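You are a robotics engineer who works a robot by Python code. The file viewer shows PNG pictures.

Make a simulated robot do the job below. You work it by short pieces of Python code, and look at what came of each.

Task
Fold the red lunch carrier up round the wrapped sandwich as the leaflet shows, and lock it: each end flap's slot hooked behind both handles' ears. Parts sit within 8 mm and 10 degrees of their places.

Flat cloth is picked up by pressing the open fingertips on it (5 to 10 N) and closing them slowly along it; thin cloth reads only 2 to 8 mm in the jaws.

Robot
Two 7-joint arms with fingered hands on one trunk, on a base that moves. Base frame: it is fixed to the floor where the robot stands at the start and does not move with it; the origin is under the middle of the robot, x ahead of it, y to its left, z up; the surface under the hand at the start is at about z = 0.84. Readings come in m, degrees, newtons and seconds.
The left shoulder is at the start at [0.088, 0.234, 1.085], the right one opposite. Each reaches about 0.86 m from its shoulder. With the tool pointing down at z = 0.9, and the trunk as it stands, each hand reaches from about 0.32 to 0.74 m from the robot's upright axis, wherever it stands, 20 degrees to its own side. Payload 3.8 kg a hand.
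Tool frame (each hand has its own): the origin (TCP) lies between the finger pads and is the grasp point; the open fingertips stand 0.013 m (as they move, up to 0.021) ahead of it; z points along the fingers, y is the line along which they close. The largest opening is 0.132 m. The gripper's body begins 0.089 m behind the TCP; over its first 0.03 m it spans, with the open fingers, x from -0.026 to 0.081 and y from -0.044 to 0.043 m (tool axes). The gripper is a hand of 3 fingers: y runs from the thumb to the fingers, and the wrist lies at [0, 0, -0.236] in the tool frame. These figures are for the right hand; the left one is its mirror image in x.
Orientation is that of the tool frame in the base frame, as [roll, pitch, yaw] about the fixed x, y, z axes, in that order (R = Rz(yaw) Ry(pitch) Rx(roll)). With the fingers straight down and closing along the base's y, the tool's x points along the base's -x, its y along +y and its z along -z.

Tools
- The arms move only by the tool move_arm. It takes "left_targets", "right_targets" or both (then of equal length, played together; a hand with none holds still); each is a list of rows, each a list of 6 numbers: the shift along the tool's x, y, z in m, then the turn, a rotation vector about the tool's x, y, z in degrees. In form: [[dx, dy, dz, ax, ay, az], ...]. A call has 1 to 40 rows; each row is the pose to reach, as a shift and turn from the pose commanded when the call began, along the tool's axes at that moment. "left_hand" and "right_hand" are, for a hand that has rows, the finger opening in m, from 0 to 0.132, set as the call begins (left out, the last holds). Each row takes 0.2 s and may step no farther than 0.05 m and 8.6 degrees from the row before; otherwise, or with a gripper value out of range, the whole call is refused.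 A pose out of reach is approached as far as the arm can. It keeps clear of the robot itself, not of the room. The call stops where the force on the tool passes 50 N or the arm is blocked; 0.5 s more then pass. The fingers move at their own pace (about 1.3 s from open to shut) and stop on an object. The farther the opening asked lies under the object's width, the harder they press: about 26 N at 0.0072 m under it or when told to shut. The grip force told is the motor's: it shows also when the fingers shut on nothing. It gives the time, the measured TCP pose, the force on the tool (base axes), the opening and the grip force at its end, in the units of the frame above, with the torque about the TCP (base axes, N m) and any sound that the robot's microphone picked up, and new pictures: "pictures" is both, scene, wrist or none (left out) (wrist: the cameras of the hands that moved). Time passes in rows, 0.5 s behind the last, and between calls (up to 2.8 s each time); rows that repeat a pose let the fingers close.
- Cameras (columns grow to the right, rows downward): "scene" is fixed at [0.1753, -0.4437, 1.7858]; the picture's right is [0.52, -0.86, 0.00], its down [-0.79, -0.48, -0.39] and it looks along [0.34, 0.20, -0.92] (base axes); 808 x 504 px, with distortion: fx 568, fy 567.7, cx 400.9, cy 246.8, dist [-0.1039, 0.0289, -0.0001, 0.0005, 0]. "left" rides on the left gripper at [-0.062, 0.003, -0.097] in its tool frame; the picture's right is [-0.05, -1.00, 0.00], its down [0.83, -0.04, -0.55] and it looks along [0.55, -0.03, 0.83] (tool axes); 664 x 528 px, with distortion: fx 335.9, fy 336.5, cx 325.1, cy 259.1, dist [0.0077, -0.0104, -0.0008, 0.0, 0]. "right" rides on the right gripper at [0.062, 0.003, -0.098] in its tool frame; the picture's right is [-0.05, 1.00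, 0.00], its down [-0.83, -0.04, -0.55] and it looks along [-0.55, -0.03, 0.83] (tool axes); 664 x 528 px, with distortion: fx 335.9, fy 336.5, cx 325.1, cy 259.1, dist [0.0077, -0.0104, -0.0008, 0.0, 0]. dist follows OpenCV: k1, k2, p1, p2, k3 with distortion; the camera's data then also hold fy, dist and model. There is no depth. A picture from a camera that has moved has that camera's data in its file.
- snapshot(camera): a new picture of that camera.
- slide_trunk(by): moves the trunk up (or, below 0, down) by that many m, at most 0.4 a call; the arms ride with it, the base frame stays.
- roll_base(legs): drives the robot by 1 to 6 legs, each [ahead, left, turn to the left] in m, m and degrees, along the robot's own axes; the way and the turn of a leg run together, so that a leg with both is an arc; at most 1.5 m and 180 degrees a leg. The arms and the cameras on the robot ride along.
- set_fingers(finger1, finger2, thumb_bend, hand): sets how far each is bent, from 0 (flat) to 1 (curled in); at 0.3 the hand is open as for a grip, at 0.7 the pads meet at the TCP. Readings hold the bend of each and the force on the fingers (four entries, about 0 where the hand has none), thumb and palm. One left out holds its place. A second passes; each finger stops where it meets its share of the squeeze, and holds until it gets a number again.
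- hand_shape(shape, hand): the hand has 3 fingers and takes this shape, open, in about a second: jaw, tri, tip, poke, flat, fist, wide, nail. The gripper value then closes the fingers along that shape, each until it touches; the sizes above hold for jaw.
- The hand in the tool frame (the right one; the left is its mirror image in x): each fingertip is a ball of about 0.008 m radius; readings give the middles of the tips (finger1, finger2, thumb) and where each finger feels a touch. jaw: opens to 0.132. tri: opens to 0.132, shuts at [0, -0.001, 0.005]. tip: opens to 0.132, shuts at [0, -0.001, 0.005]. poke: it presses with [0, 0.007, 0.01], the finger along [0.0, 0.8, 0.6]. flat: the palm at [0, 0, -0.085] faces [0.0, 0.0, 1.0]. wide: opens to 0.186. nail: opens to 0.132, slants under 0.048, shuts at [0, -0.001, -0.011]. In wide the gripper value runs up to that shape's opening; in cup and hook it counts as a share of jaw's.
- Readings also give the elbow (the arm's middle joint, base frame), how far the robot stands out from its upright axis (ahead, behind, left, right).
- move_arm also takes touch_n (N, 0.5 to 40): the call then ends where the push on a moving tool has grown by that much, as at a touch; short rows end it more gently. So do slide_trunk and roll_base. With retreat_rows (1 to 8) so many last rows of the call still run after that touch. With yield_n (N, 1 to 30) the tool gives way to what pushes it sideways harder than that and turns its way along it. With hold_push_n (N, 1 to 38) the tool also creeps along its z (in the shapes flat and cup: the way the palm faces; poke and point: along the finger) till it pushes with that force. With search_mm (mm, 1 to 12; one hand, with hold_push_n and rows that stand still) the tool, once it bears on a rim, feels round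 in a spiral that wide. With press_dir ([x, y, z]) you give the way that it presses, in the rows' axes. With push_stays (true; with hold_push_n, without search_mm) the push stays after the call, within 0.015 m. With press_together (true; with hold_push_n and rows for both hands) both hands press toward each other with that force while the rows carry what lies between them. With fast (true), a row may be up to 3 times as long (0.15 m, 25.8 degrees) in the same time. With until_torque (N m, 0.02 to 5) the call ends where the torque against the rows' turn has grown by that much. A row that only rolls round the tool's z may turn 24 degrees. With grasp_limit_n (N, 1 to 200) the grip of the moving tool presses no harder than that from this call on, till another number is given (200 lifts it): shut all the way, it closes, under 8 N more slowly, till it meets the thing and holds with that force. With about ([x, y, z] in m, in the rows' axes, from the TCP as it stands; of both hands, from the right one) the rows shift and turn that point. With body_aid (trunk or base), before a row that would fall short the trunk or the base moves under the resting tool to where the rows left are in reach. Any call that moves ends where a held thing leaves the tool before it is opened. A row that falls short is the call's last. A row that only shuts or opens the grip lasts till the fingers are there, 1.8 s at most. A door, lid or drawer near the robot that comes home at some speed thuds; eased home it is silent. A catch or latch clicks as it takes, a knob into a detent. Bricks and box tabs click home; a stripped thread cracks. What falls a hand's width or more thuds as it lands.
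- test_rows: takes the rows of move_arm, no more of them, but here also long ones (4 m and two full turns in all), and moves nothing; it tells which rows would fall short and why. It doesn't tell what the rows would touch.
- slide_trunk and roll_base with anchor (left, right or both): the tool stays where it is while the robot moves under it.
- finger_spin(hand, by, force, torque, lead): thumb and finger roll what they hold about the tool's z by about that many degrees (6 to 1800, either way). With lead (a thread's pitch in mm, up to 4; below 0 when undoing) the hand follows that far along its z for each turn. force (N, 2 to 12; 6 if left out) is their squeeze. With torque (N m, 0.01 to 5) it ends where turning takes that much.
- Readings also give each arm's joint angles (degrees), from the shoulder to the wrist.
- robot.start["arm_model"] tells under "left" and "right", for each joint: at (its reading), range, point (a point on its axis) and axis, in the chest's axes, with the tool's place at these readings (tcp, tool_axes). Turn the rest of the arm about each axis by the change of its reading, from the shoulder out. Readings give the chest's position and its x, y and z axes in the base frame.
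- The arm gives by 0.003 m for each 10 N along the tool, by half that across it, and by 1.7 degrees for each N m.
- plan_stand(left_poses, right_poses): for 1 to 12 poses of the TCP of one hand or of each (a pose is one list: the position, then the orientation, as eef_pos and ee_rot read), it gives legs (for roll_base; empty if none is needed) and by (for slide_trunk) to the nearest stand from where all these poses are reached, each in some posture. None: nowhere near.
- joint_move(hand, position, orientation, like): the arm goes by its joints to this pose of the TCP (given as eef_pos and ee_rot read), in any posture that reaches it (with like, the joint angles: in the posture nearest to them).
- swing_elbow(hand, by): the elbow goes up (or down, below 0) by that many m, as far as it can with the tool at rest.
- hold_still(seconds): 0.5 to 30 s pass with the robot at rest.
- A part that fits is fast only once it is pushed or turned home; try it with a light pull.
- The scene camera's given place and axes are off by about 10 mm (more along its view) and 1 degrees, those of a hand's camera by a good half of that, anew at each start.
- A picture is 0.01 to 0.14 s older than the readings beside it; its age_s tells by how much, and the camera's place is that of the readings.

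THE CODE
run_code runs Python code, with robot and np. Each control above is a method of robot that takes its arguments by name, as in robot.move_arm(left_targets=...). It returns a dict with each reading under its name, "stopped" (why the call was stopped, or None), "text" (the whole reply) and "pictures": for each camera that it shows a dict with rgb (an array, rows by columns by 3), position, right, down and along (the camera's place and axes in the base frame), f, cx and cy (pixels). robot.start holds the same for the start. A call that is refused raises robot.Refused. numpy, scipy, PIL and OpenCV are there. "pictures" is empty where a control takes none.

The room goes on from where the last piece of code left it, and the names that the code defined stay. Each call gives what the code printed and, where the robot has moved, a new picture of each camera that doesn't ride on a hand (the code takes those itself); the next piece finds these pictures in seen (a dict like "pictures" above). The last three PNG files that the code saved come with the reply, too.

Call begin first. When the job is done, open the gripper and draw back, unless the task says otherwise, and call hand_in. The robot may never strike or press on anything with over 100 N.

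Request:
begin()

```text
The code runs in /workdir/runs/start0.
time_s: 0.0
left_eef_pos: [0.4725, -0.0054, 1.0373]
left_ee_rot: [179.9, -0.1, -179.8]
left_ft_force: [-0.4, 0.1, -0.1]
left_moment: [0.01, 0.0, 0.01]
left_finger_gap: 0.1318
left_finger_force: 0.1
left_shape: jaw
left_bend: [0.3, 0.3, 0.3]
left_finger forces: [0.0, 0.0, 0.0, 0.0, 0.0, 0.1]
left_fingertips: [[-0.012, 0.0737, 0.0047], [0.0118, 0.0742, 0.0048], [-0.0005, -0.0749, 0.0047]]
left_joint angles: [124.0, 37.1, -55.2, 87.0, -79.6, 112.4, -8.7]
left_elbow: [0.4014, 0.2594, 1.1547]
right_eef_pos: [0.323, -0.3415, 1.0391]
right_ee_rot: [-179.9, 0.1, 179.9]
right_ft_force: [0.4, -0.3, 0.4]
right_moment: [0.01, 0.02, 0.02]
right_finger_gap: 0.1319
right_finger_force: 0.0
right_shape: jaw
right_bend: [0.3, 0.3, 0.3]
right_finger forces: [0.0, 0.0, 0.1, 0.0, 0.0, 0.1]
right_fingertips: [[0.0126, 0.0744, 0.0055], [-0.0123, 0.0732, 0.005], [-0.0001, -0.0754, 0.0043]]
right_joint angles: [64.6, 128.3, -13.9, 126.1, 131.7, -91.2, -51.8]
right_elbow: [0.0737, -0.506, 1.2511]
trunk travel left (down, up): [-0.375, 0.107]
robot x, y, heading: [-0.0012, 0.0006, 0.1]
stands out: [0.56, 0.28, 0.329, 0.588]
chest position: [0.0403, 0.0006, 1.0745]
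chest axes: [[0.8929, 0.0, -0.4503], [0.0, 1.0, 0.0], [0.4503, 0.0, 0.8929]]
at 0 s; pictures: scene
```

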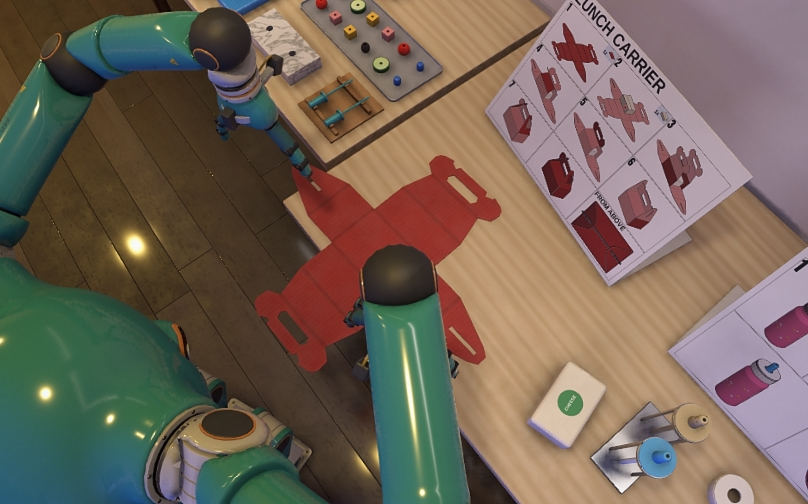

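```python
from PIL import Image
import cv2, json
print(robot.start.keys())
def save(p,name,crop=None,s=1):
    im=Image.fromarray(np.asarray(p['rgb']).astype(np.uint8))
    if crop: im=im.crop(crop)
    if s!=1: im=im.resize((int(im.width*s),int(im.height*s)),Image.LANCZOS)
    im.save(name)
S=robot.start['pictures']['scene']
print({k:v for k,v in S.items() if k!='rgb'})
save(S,'leaf.png',(470,0,770,300),4)
l=robot.snapshot(camera='left'); r=robot.snapshot(camera='right')
print(l.keys())
save(l['pictures']['left'],'l.png',s=1.5);save(r['pictures']['right'],'r.png',s=1.5)
print(robot.start['arm_model'])
```

```text
dict_keys(['stopped', 'text', 'time_s', 'left_eef_pos', 'left_ee_rot', 'left_ft_force', 'left_moment', 'left_finger_gap', 'left_finger_force', 'left_shape', 'left_bend', 'left_finger forces', 'left_fingertips', 'left_joint angles', 'left_elbow', 'right_eef_pos', 'right_ee_rot', 'right_ft_force', 'right_moment', 'right_finger_gap', 'right_finger_force', 'right_shape', 'right_bend', 'right_finger forces', 'right_fingertips', 'right_joint angles', 'right_elbow', 'trunk travel left (down, up)', 'robot x, y, heading', 'stands out', 'chest position', 'chest axes', 'pictures', 'arm_model'])
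{'position': array([ 0.1753, -0.4437,  1.7858]), 'right': array([ 0.5169, -0.8561,  0.    ]), 'down': array([-0.7874, -0.4754, -0.3925]), 'along': array([ 0.336 ,  0.2029, -0.9197]), 'f': 568.0, 'cx': 400.9, 'cy': 246.8, 'fy': 567.7, 'dist': array([-1.039e-01,  2.890e-02, -1.000e-04,  5.000e-04,  0.000e+00]), 'model': 'radial', 'age_s': 0.041}
dict_keys(['stopped', 'text', 'taken', 'pictures'])
{'left': {'at': [124.0, 37.05, -55.24, 87.0, -79.59, 112.39, -8.67], 'range': [[-66.0, 170.0], [-23.0, 147.0], [-147.0, 147.0], [2.0, 144.0], [-164.0, 164.0], [-115.0, 115.0], [-172.0, 172.0]], 'point': [[0.02, 0.1739, 0.0], [0.0369, 0.2335, 0.0304], [0.1123, 0.2499, 0.0887], [0.2857, 0.2607, 0.2357], [0.3045, 0.1801, 0.2914], [0.295, -0.0048, 0.373], [0.3198, -0.0048, 0.3239]], 'axis': [[0.0, -0.9553, -0.2955], [-0.5592, -0.245, 0.792], [-0.7797, -0.1692, -0.6028], [0.62, -0.343, -0.7057], [0.0465, 0.9139, -0.4033], [0.8824, 0.1516, 0.4454], [-0.4506, 0.0002, 0.8927]], 'slides': [False, False, False, False, False, False, False], 'tcp': [0.4015, -0.0049, 0.162], 'tool_axes': [[-0.8927, -0.001, -0.4506], [-0.0008, 1.0, -0.0006], [0.4506, -0.0002, -0.8927]]}, 'right': {'at': [64.64, 128.34, -13.94, 126.09, 131.73, -91.23, -51.8], 'range': [[-66.0, 170.0], [-23.0, 147.0], [-147.0, 147.0], [2.0, 144.0], [-164.0, 164.0], [-115.0, 115.0], [-172.0, 172.0]], 'point': [[0.02, -0.1739, 0.0], [0.0384, -0.2395, 0.0111], [0.0069, -0.3212, 0.0521], [-0.0484, -0.5076, 0.1704], [0.0205, -0.4665, 0.2296], [0.1606, -0.3416, 0.3053], [0.1854, -0.3416, 0.2563]], 'axis': [[0.0, -0.9553, 0.2955], [-0.4283, -0.267, -0.8633], [-0.3261, -0.8453, 0.4233], [-0.7147, 0.5135, 0.4749], [0.6921, 0.6172, 0.3742], [0.5511, -0.7867, 0.2783], [0.4512, 0.0003, -0.8924]], 'slides': [False, False, False, False, False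, False, False], 'tcp': [0.2672, -0.3415, 0.0944], 'tool_axes': [[-0.8924, 0.0014, -0.4512], [0.0011, 1.0, 0.0009], [0.4512, 0.0003, -0.8924]]}}
at 0 s; pictures: leaf.png, l.png, r.png
```

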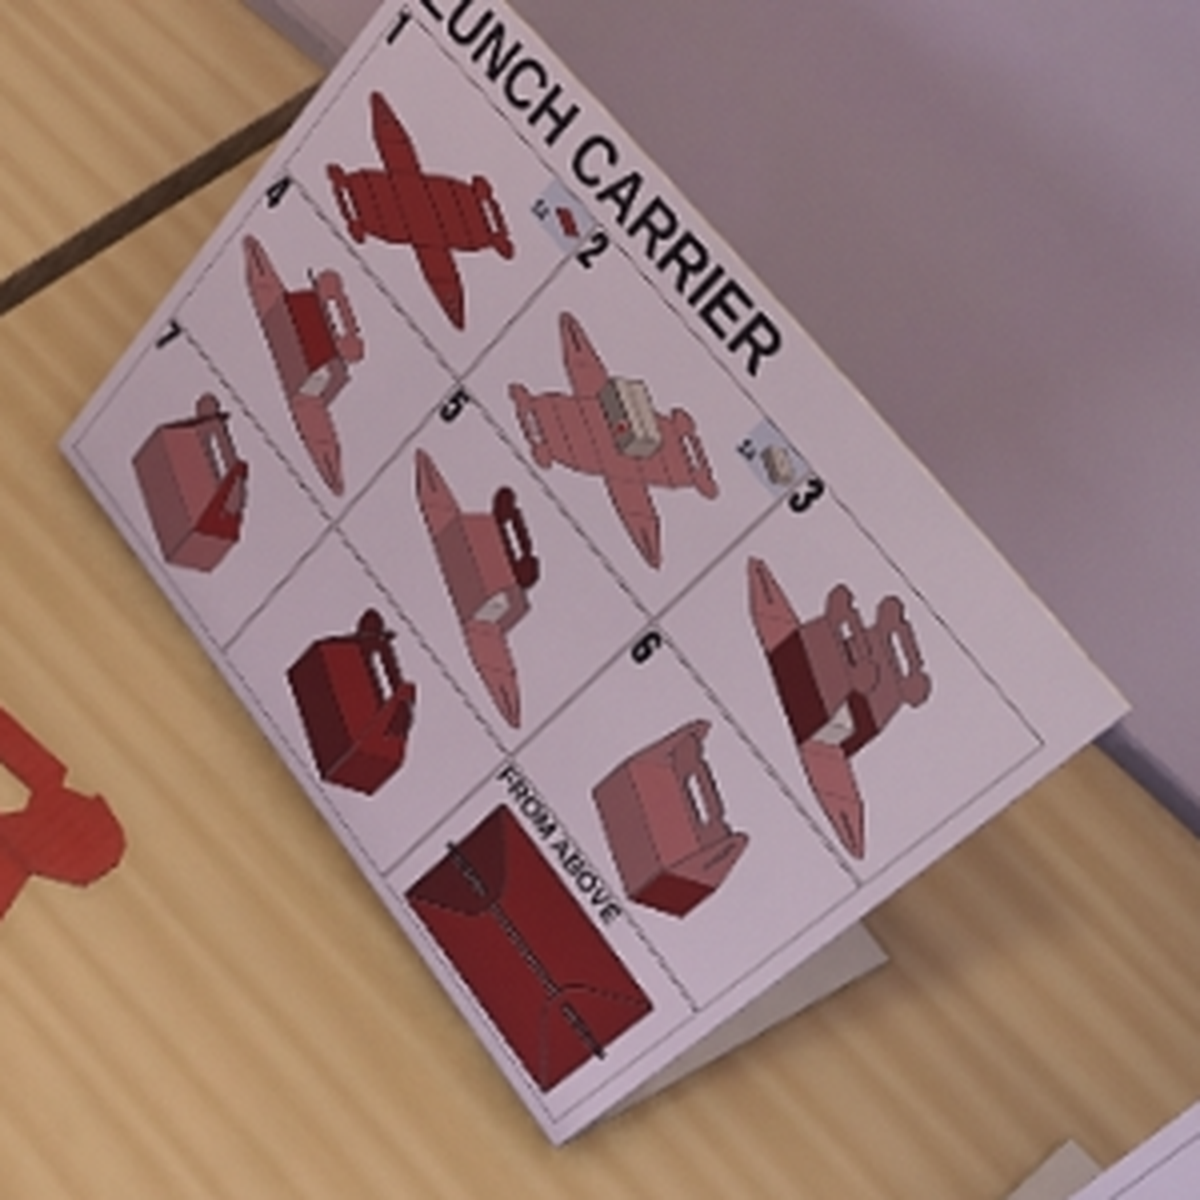

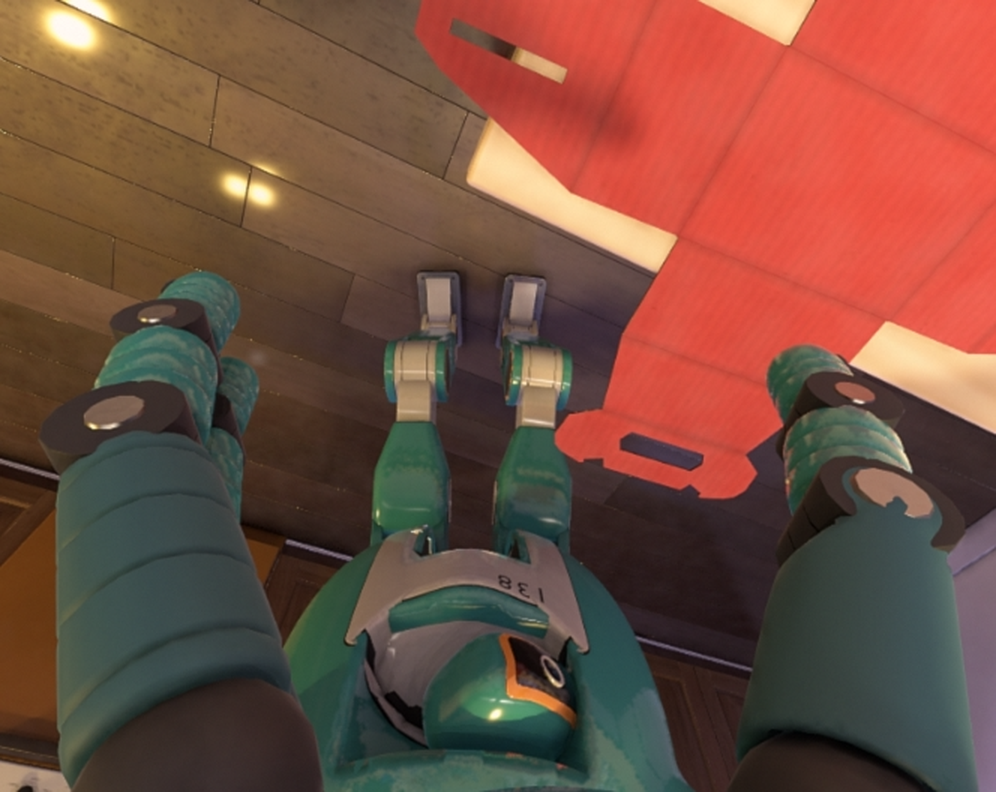

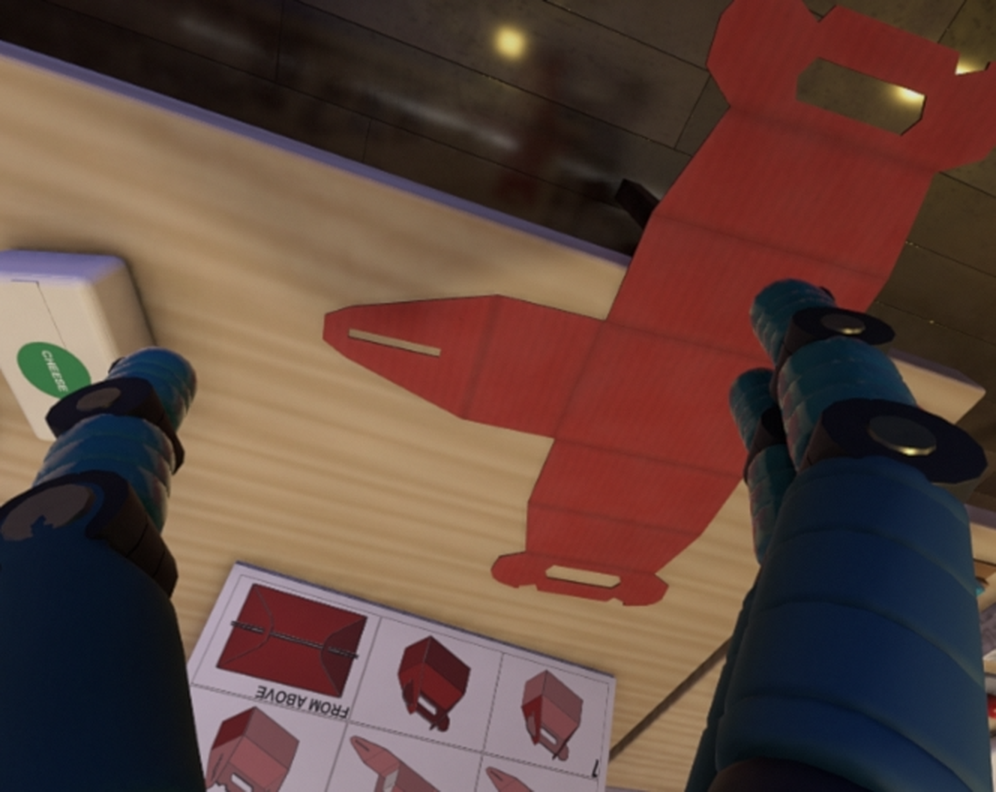

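```python
from scipy.spatial.transform import Rotation as Rot, Slerp
from PIL import ImageDraw
np.set_printoptions(precision=4,suppress=True,linewidth=150)
def Kd(p):
    K=np.array([[p['f'],0,p['cx']],[0,p.get('fy',p['f']),p['cy']],[0,0,1.]]); return K,np.array(p.get('dist',[0]*5),float)
def Rc(p): return np.array([p['right'],p['down'],p['along']],float)
def proj(p,P):
    P=np.atleast_2d(np.array(P,float)); K,d=Kd(p)
    X=(P-np.array(p['position']))@Rc(p).T
    z=np.where(X[:,2]>1e-3,X[:,2],np.nan)
    x=X[:,0]/z;y=X[:,1]/z; r2=x*x+y*y
    rad=1+d[0]*r2+d[1]*r2**2+d[4]*r2**3
    xd=x*rad+2*d[2]*x*y+d[3]*(r2+2*x*x); yd=y*rad+d[2]*(r2+2*y*y)+2*d[3]*x*y
    uv=np.c_[K[0,0]*xd+K[0,2],K[1,1]*yd+K[1,2]]
    uv[~(r2<2.5)]=-1000
    return uv
def ray(p,uv):
    K,d=Kd(p); n=cv2.undistortPoints(np.array(uv,float).reshape(-1,1,2),K,d).reshape(-1,2)
    v=np.c_[n,np.ones(len(n))]@Rc(p); return v/np.linalg.norm(v,axis=1,keepdims=True)
def onz(p,uv,z):
    v=ray(p,uv); o=np.array(p['position']); return o+v*((z-o[2])/v[:,2])[:,None]
def tri(obs):
    A=np.zeros((3,3));b=np.zeros(3)
    for p,uv in obs:
        v=ray(p,[uv])[0];M=np.eye(3)-np.outer(v,v);A+=M;b+=M@np.array(p['position'])
    X=np.linalg.solve(A,b); return X,[np.round(proj(p,X)[0]-uv,1) for p,uv in obs]
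def rect(p,z,x0,x1,y0,y1,res=0.0007,name=None,grid=0.05):
    # picture: up=+x, right=-y
    xs=np.arange(x1,x0,-res);ys=np.arange(y1,y0,-res)
    X,Y=np.meshgrid(xs,ys,indexing='ij')
    uv=proj(p,np.c_[X.ravel(),Y.ravel(),np.full(X.size,z)]).astype(np.float32)
    im=cv2.remap(np.asarray(p['rgb']).astype(np.uint8),uv[:,0].reshape(X.shape),uv[:,1].reshape(X.shape),cv2.INTER_CUBIC)
    I=Image.fromarray(im);D=ImageDraw.Draw(I,'RGBA')
    for x in np.arange(np.ceil(x0/grid)*grid,x1,grid):
        v=(x1-x)/res;D.line([(0,v),(I.width,v)],fill=(255,255,255,70));D.text((2,v),'%.2f'%x,fill=(255,255,0))
    for y in np.arange(np.ceil(y0/grid)*grid,y1,grid):
        u=(y1-y)/res;D.line([(u,0),(u,I.height)],fill=(255,255,255,70));D.text((u+2,2),'%.2f'%y,fill=(255,255,0))
    if name:I.save(name)
    return I
L0=l['pictures']['left'];R0=r['pictures']['right']
rect(S,0.84,0.15,0.85,-0.7,0.15,name='a.png')
rect(L0,0.84,0.15,0.85,-0.7,0.15,name='b.png')
rect(R0,0.84,0.15,0.85,-0.7,0.15,name='c.png')
```

```text
at 0 s; pictures: a.png, b.png, c.png
```

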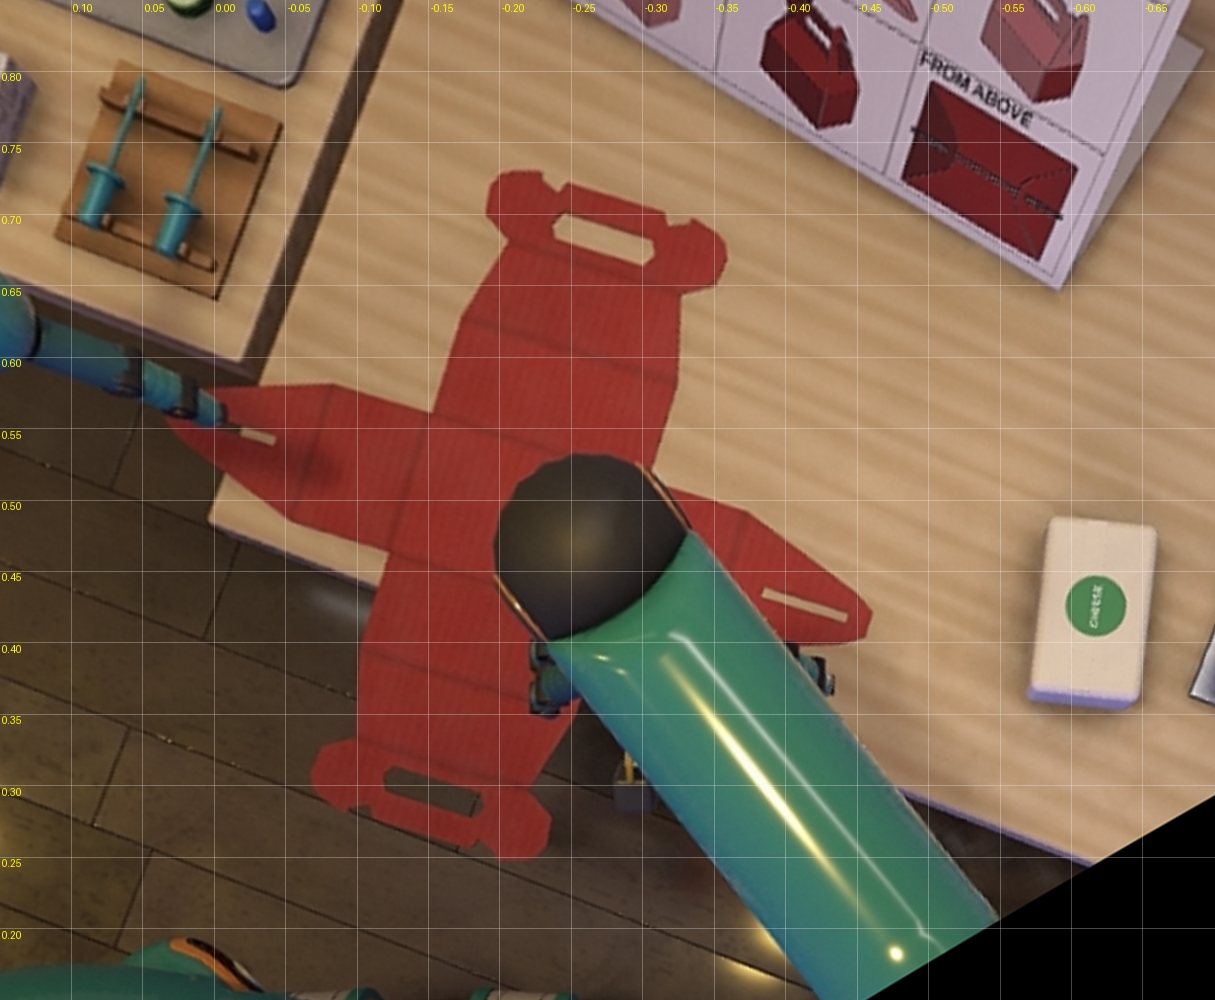

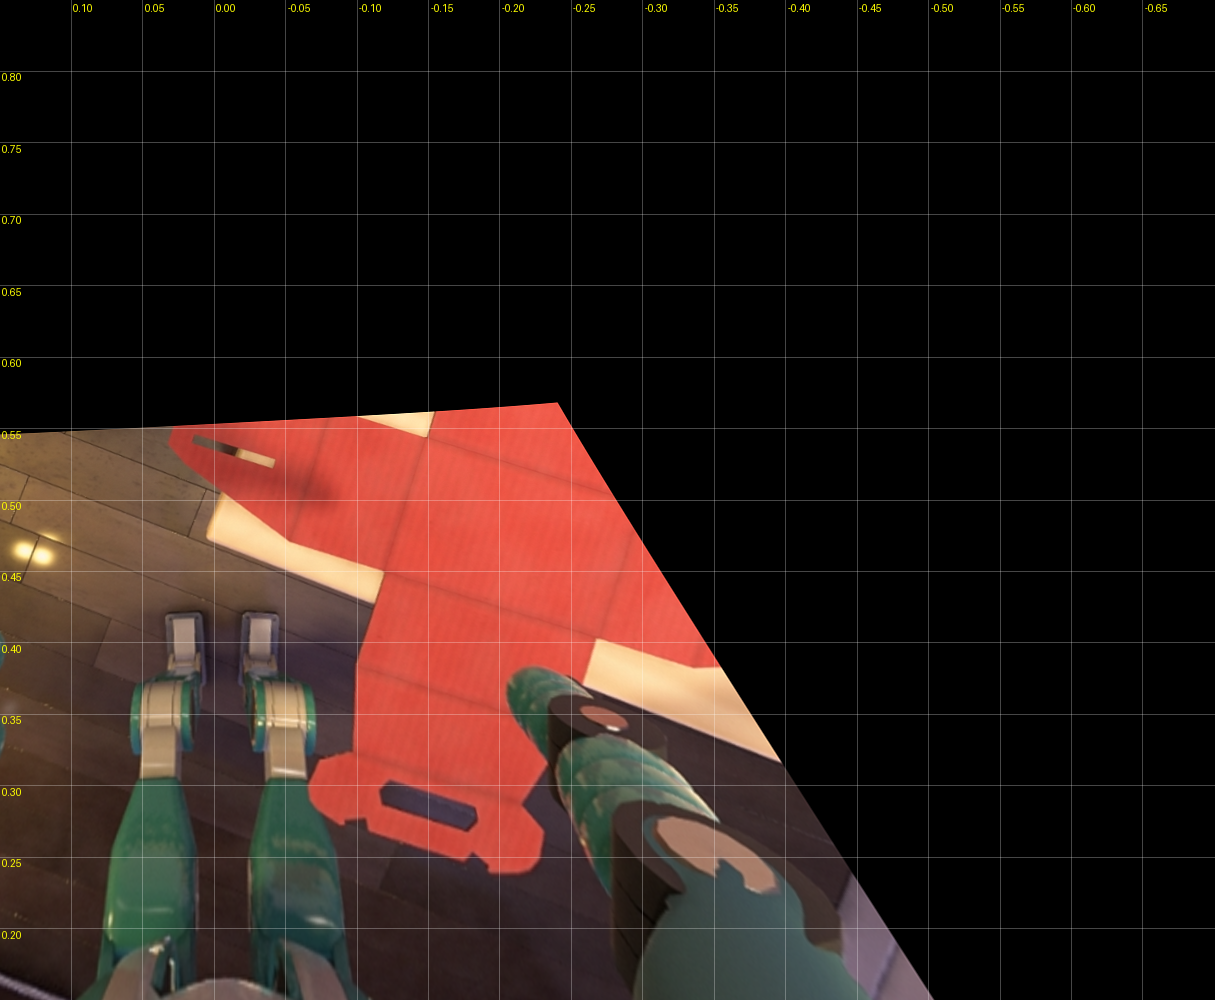

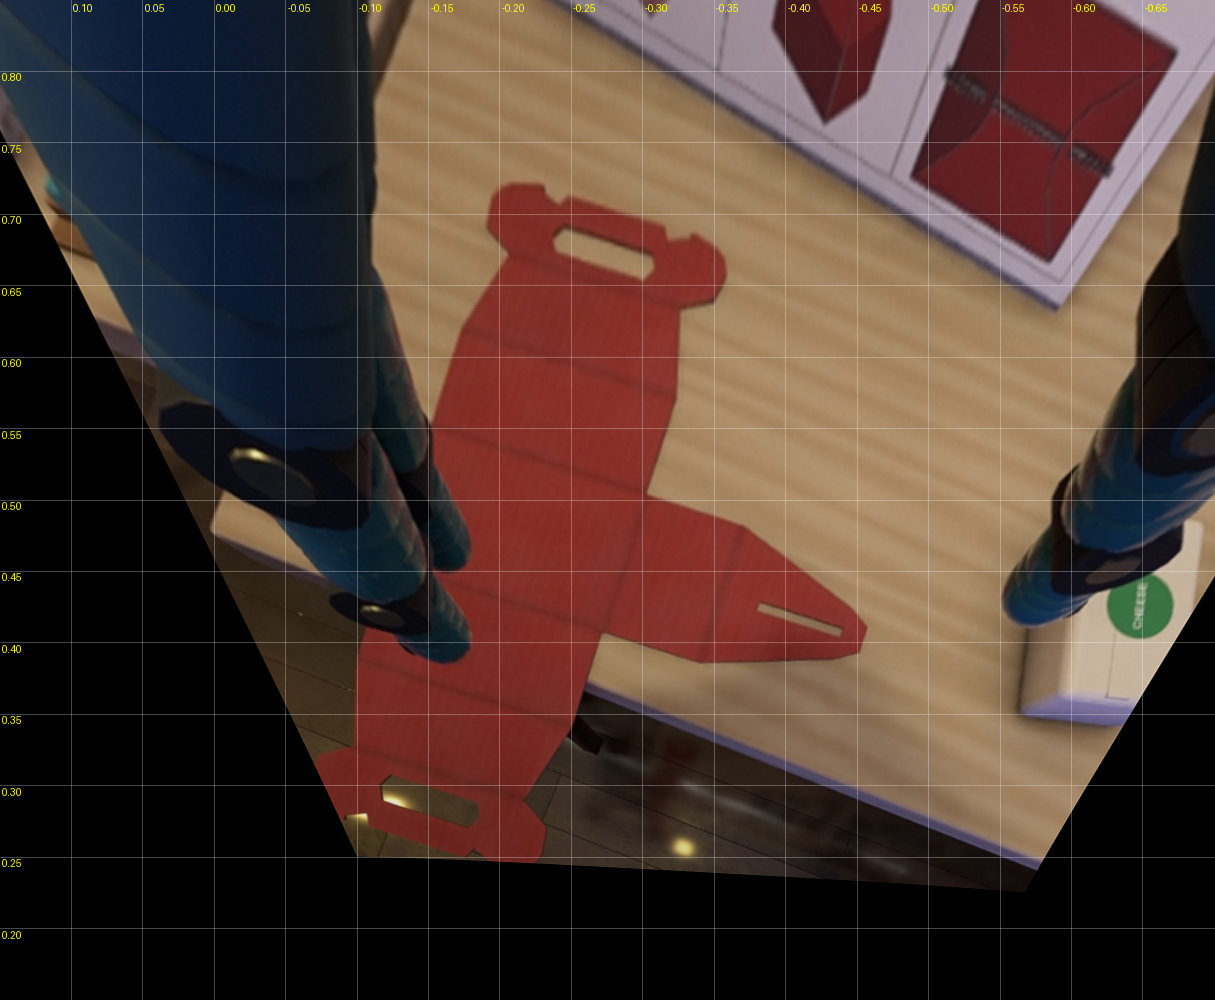

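```python
ST={'last':robot.start}
def upd(res):
    if 'left_eef_pos' in res: ST['last']=res
    return res
def pose(h,res=None):
    res=res or ST['last']
    return np.array(res[h+'_eef_pos'],float),Rot.from_euler('xyz',res[h+'_ee_rot'],degrees=True).as_matrix()
def eul(R): return list(Rot.from_matrix(R).as_euler('xyz',degrees=True))
def Rz(a): return Rot.from_euler('z',a,degrees=True).as_matrix()
def Rx(a): return Rot.from_euler('x',a,degrees=True).as_matrix()
def Ry(a): return Rot.from_euler('y',a,degrees=True).as_matrix()
DOWN=np.diag([-1.,1,-1])
def interp(p0,R0,p1,R1,n):
    rv=Rot.from_matrix(R0.T@R1).as_rotvec()
    return [(p0+(p1-p0)*t,R0@Rot.from_rotvec(rv*t).as_matrix()) for t in np.arange(1,n+1)/n]
def nsteps(p0,R0,p1,R1,ds,da):
    return max(1,int(np.ceil(np.linalg.norm(p1-p0)/ds)),int(np.ceil(np.degrees(Rot.from_matrix(R0.T@R1).magnitude())/da)))
def torows(p0,R0,ps):
    return [[float(v) for v in np.r_[R0.T@(p-p0),np.degrees(Rot.from_matrix(R0.T@R).as_rotvec())]] for p,R in ps]
def brief(res,hs=('left','right')):
    if res.get('stopped'): print('STOPPED:',res['stopped'])
    for h in hs:
        print(h,np.array(res[h+'_eef_pos']),np.array(res[h+'_ee_rot']),'F',res[h+'_ft_force'],'gap',res[h+'_finger_gap'],'gf',res[h+'_finger_force'])
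    for ln in res['text'].split('\n'):
        if any(k in ln.lower() for k in ('sound','heard','short','click','thud')): print('  >',ln)
def go(h,p1,R1=None,grip=None,ds=0.03,da=7,quiet=False,**kw):
    p0,R0=pose(h); p1=np.array(p1,float) if p1 is not None else p0; R1=R0 if R1 is None else R1
    n=nsteps(p0,R0,p1,R1,ds,da); ps=interp(p0,R0,p1,R1,n)
    while ps:
        a={h+'_targets':torows(p0,R0,ps[:40])}
        if grip is not None:a[h+'_hand']=grip
        res=upd(robot.move_arm(**a,**kw))
        if res['stopped']:break
        p0,R0=ps[:40][-1]; ps=ps[40:]
    if not quiet:brief(res,(h,))
    return res
def snap(c): return robot.snapshot(camera=c)['pictures'][c]
def test(h,p1,R1):
    p0,R0=pose(h); print(robot.test_rows(**{h+'_targets':torows(p0,R0,[(np.array(p1,float),R1)])})['text'])
Rl=Rz(-30)@Ry(-22)@DOWN
print(Rl)
test('right',[0.60,-0.36,1.08],Rl)
```

```text
[[-0.803   0.5     0.3244]
 [ 0.4636  0.866  -0.1873]
 [-0.3746  0.     -0.9272]]
every row is in reach
right fingertips at the last pose, as now bent (base frame): [[0.628, -0.291, 1.07], [0.647, -0.302, 1.079], [0.563, -0.426, 1.075]]
at 0 s; pictures: scene
```

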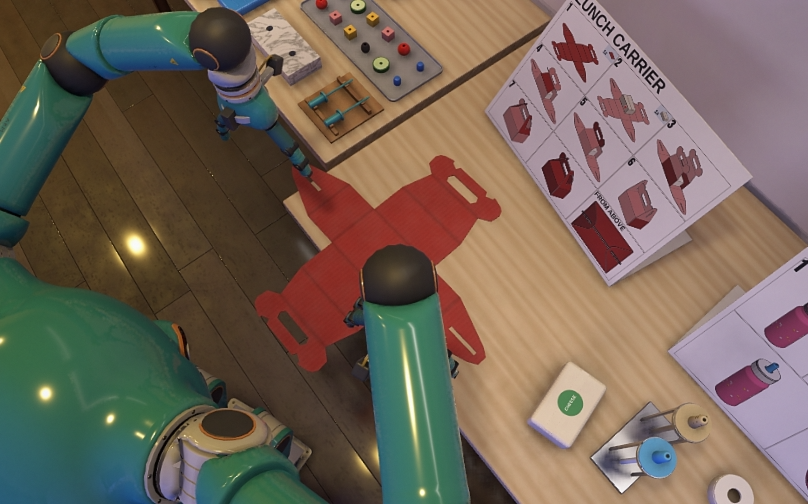

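```python
Rl=Rz(-30)@Ry(-12)@DOWN
go('right',[0.64,-0.34,1.07],Rl)
p=snap('right')
Image.fromarray(p['rgb'][::-1,::-1].copy()).resize((1328,1056),Image.LANCZOS).save('a.png')
```

```text
right [ 0.6385 -0.3399  1.0695] [179.9  11.8 149.8] F [-0.4, -0.4, 0.2] gap 0.1319 gf 0.1
at 5 s; pictures: scene, a.png
```

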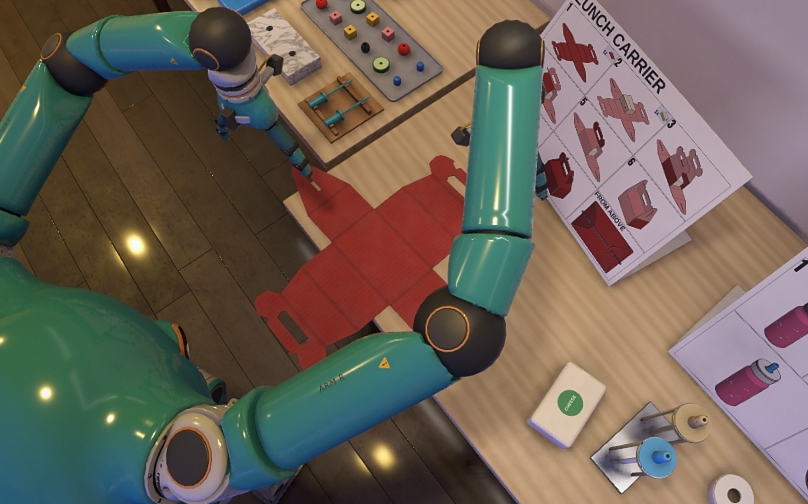

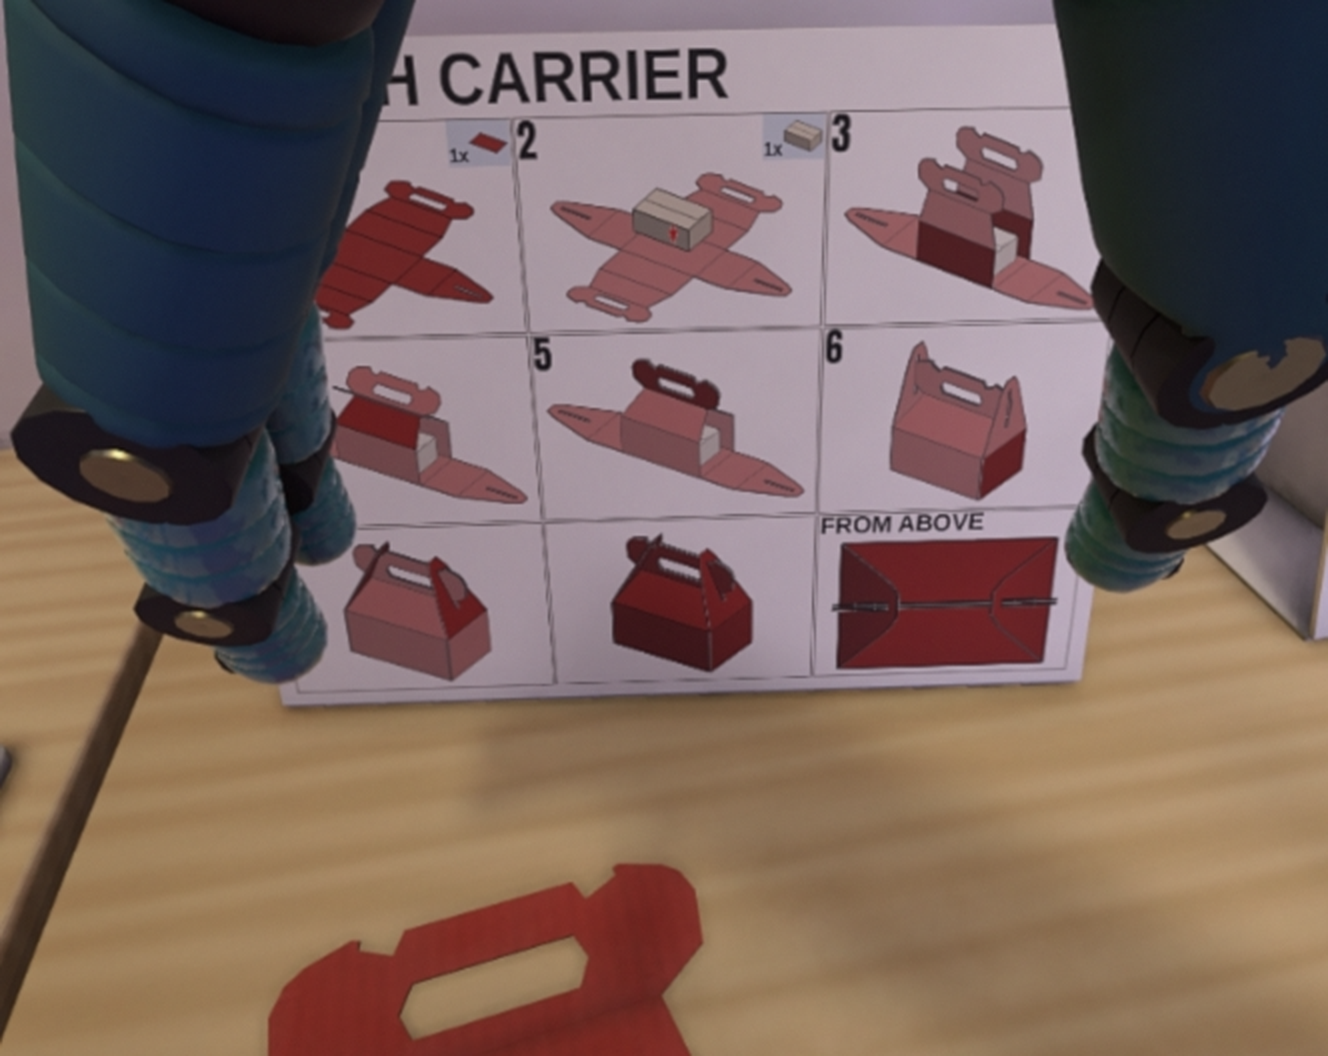

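```python
Rl=Rz(-30)@Ry(-12)@DOWN
go('right',[0.70,-0.35,0.985],Rl)
p=snap('right')
Image.fromarray(p['rgb'][::-1,::-1].copy()).crop((100,0,600,400)).resize((1500,1200),Image.LANCZOS).save('a.png')
```

```text
right [ 0.7026 -0.3508  0.9838] [-179.8   12.   150.5] F [-0.6, 0.6, 0.5] gap 0.1319 gf 0.0
at 6 s; pictures: scene, a.png
```

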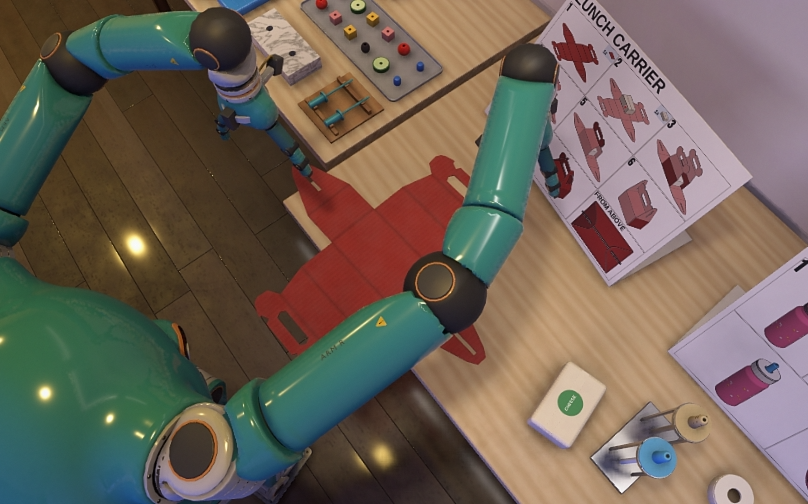

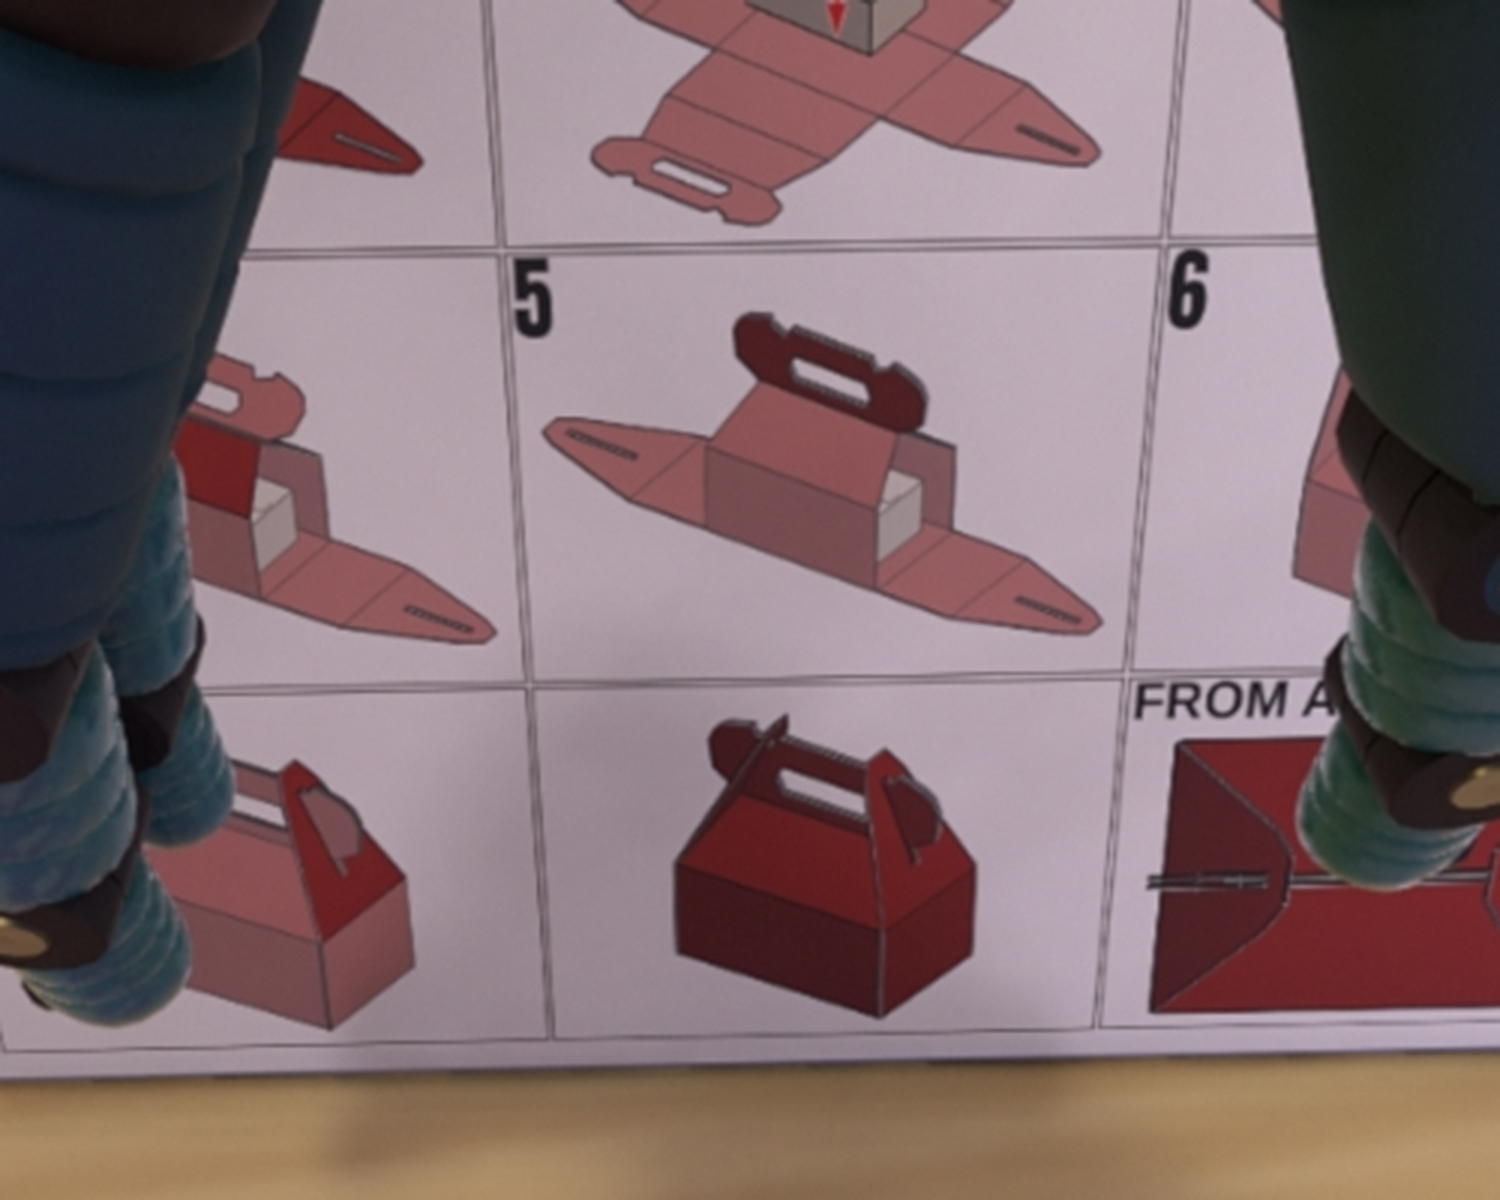

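```python
VR=[]
def look(h,pos,R,lst):
    go(h,pos,R); upd(robot.hold_still(seconds=0.5)); p=snap(h); p['pose']=pose(h); lst.append(p); return p
p=look('right',[0.55,-0.27,1.0],Rz(-18)@Ry(15)@DOWN,VR)
save(p,'a.png',s=1.5)
p=look('right',[0.42,-0.28,1.03],Rz(-18)@Ry(20)@DOWN,VR)
save(p,'b.png',s=1.5)
p=look('right',[0.38,-0.52,1.0],Rz(-18)@Ry(15)@DOWN,VR)
save(p,'c.png',s=1.5)
```

```text
right [ 0.547  -0.2679  1.    ] [-179.9  -14.8  161.5] F [0.0, 0.6, 0.6] gap 0.1319 gf 0.0
right [ 0.4194 -0.2819  1.0288] [179.9 -19.8 162.4] F [0.2, 0.3, 0.8] gap 0.1319 gf 0.0
right [ 0.3814 -0.5193  1.0008] [179.7 -15.  162.2] F [0.2, 0.2, -0.3] gap 0.1319 gf 0.1
at 13 s; pictures: scene, a.png, b.png, c.png
```

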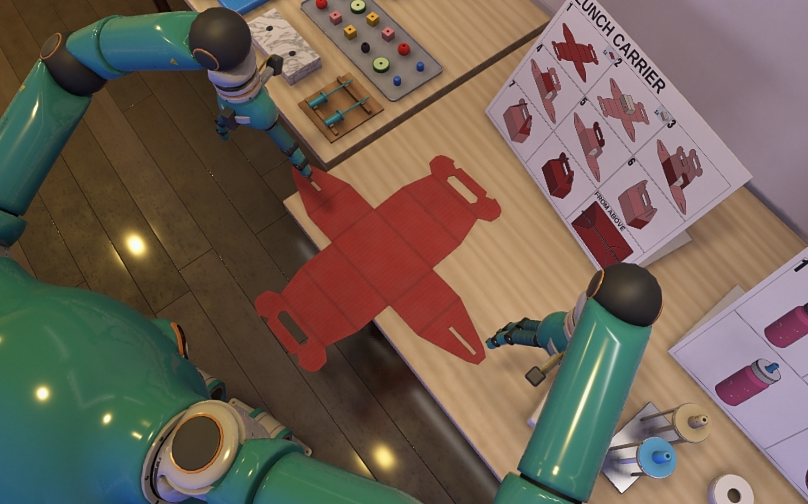

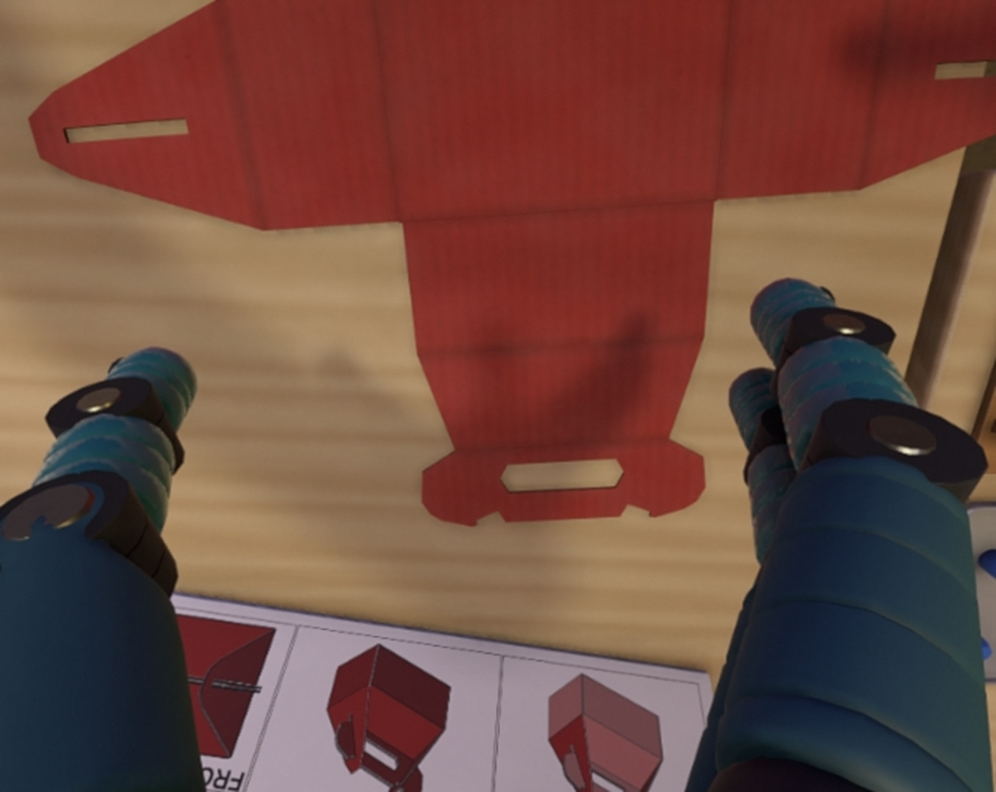

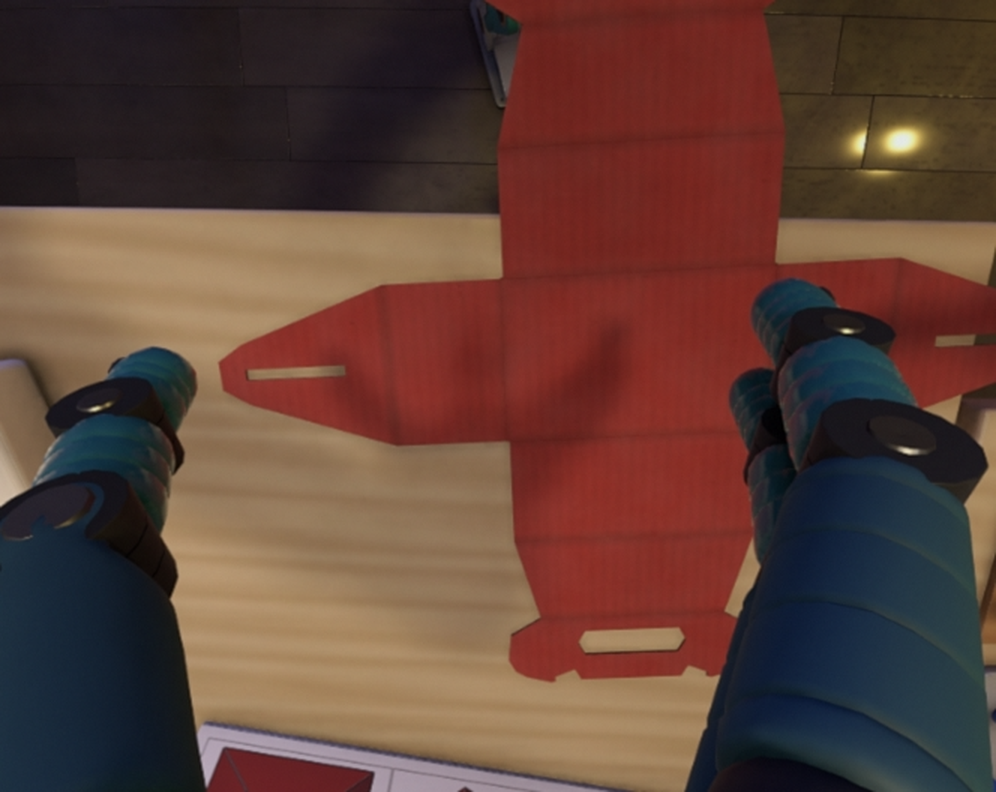

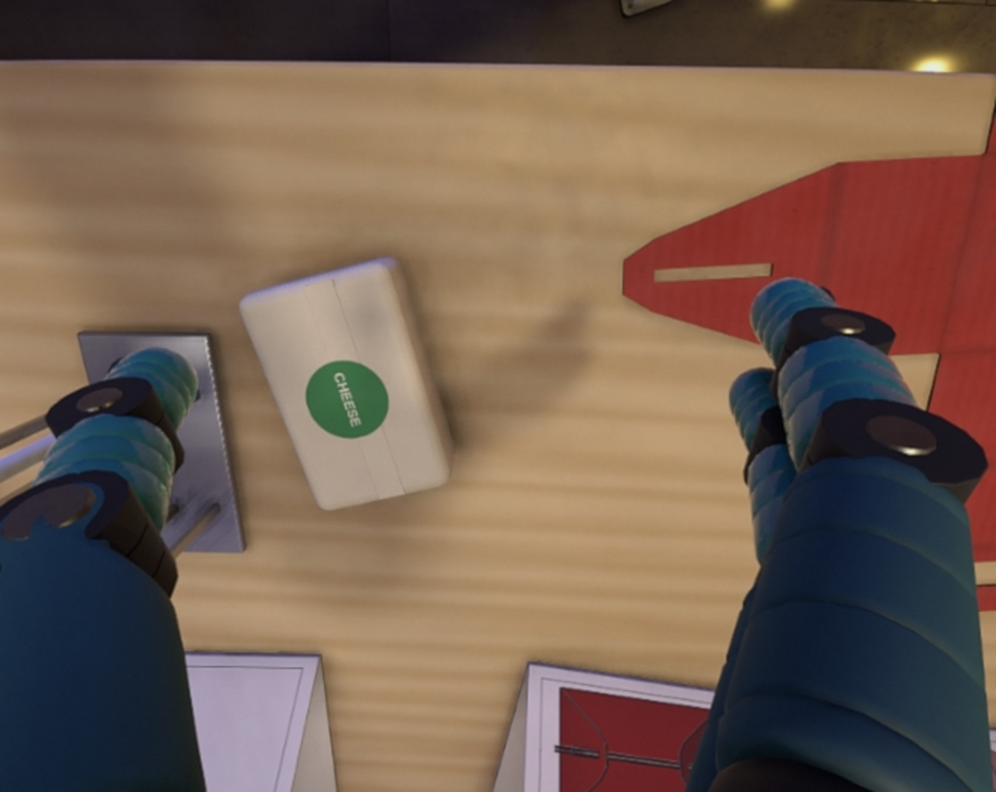

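```python
go('right',[0.50,-0.47,0.90],Rz(-18)@DOWN,grip=0.0)
res=go('right',[0.50,-0.47,0.865],ds=0.01)
res=go('right',[0.50,-0.47,0.83],ds=0.002,touch_n=2.0)
print(res['text'])
res=upd(robot.hold_still(seconds=0.5)); brief(res,('right',))
p=snap('right');p['pose']=pose('right');VR.append(p);save(p,'a.png',s=1.5)
go('right',[0.50,-0.47,0.92])
```

```text
right [ 0.5004 -0.4698  0.9021] [-179.8   -0.1  162. ] F [-0.5, -0.4, 0.9] gap 0.0999 gf 0.1
right [ 0.4994 -0.4691  0.863 ] [-179.8   -0.1  162. ] F [0.7, -1.0, 0.7] gap 0.0657 gf 0.1
STOPPED: stopped in row 6 (right hand): the force on the tool changed by as much as was asked; the commanded pose now lies on the row's line, as far along as the tool got
right [ 0.4996 -0.4693  0.8552] [-179.9    0.   162. ] F [-0.3, -1.1, -0.4] gap 0.006 gf 0.0
time_s: 17.9
left_eef_pos: [0.4725, -0.0053, 1.0372]
left_ee_rot: [179.9, -0.1, -179.8]
left_ft_force: [-0.1, 0.1, 0.3]
left_moment: [0.01, 0.02, -0.01]
left_finger_gap: 0.1318
left_finger_force: 0.0
left_shape: jaw
left_bend: [0.3, 0.3, 0.3]
left_finger forces: [0.1, 0.0, 0.0, 0.1, 0.1, 0.0]
left_fingertips: [[-0.012, 0.0737, 0.0047], [0.0118, 0.0742, 0.0048], [-0.0005, -0.0749, 0.0047]]
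left_joint angles: [122.3, 36.6, -54.8, 87.3, -80.6, 112.3, -8.7]
left_elbow: [0.403, 0.2605, 1.1564]
right_eef_pos: [0.4996, -0.4693, 0.8552]
right_ee_rot: [-179.9, 0.0, 162.0]
right_ft_force: [-0.3, -1.1, -0.4]
right_moment: [0.0, 0.01, -0.03]
right_finger_gap: 0.006
right_finger_force: 0.0
right_shape: jaw
right_bend: [0.7, 0.7, 0.66]
right_finger forces: [0.0, 0.1, 0.0, 0.1, 0.0, 0.0]
right_fingertips: [[0.0119, 0.0069, 0.0052], [-0.0122, 0.0076, 0.0055], [0.0003, -0.0149, 0.0045]]
right_joint angles: [104.6, 96.5, -87.6, 91.1, 102.9, -77.3, -55.4]
right_elbow: [0.2153, -0.5275, 1.1491]
right joints allow a turn about the tool's z of: [220.0, -110.0]
trunk travel left (down, up): [-0.381, 0.1]
robot x, y, heading: [-0.0012, 0.0006, 0.1]
stands out: [0.56, 0.28, 0.33, 0.595]
chest position: [0.0394, -0.0004, 1.0816]
chest axes: [[0.8981, 0.0, -0.4398], [0.0, 1.0, 0.0], [0.4398, 0.0, 0.8981]]
stopped in row 6 (right hand): the force on the tool changed by as much as was asked; the commanded pose now lies on the row's line, as far along as the tool got
right [ 0.4996 -0.4693  0.8552] [-179.9    0.   162. ] F [-0.4, -0.7, 0.1] gap 0.0 gf 14.0
right [ 0.4996 -0.4693  0.9202] [-179.9    0.   162. ] F [-0.4, 0.1, 0.0] gap 0.0 gf 26.3
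at 20 s; pictures: scene, a.png
```

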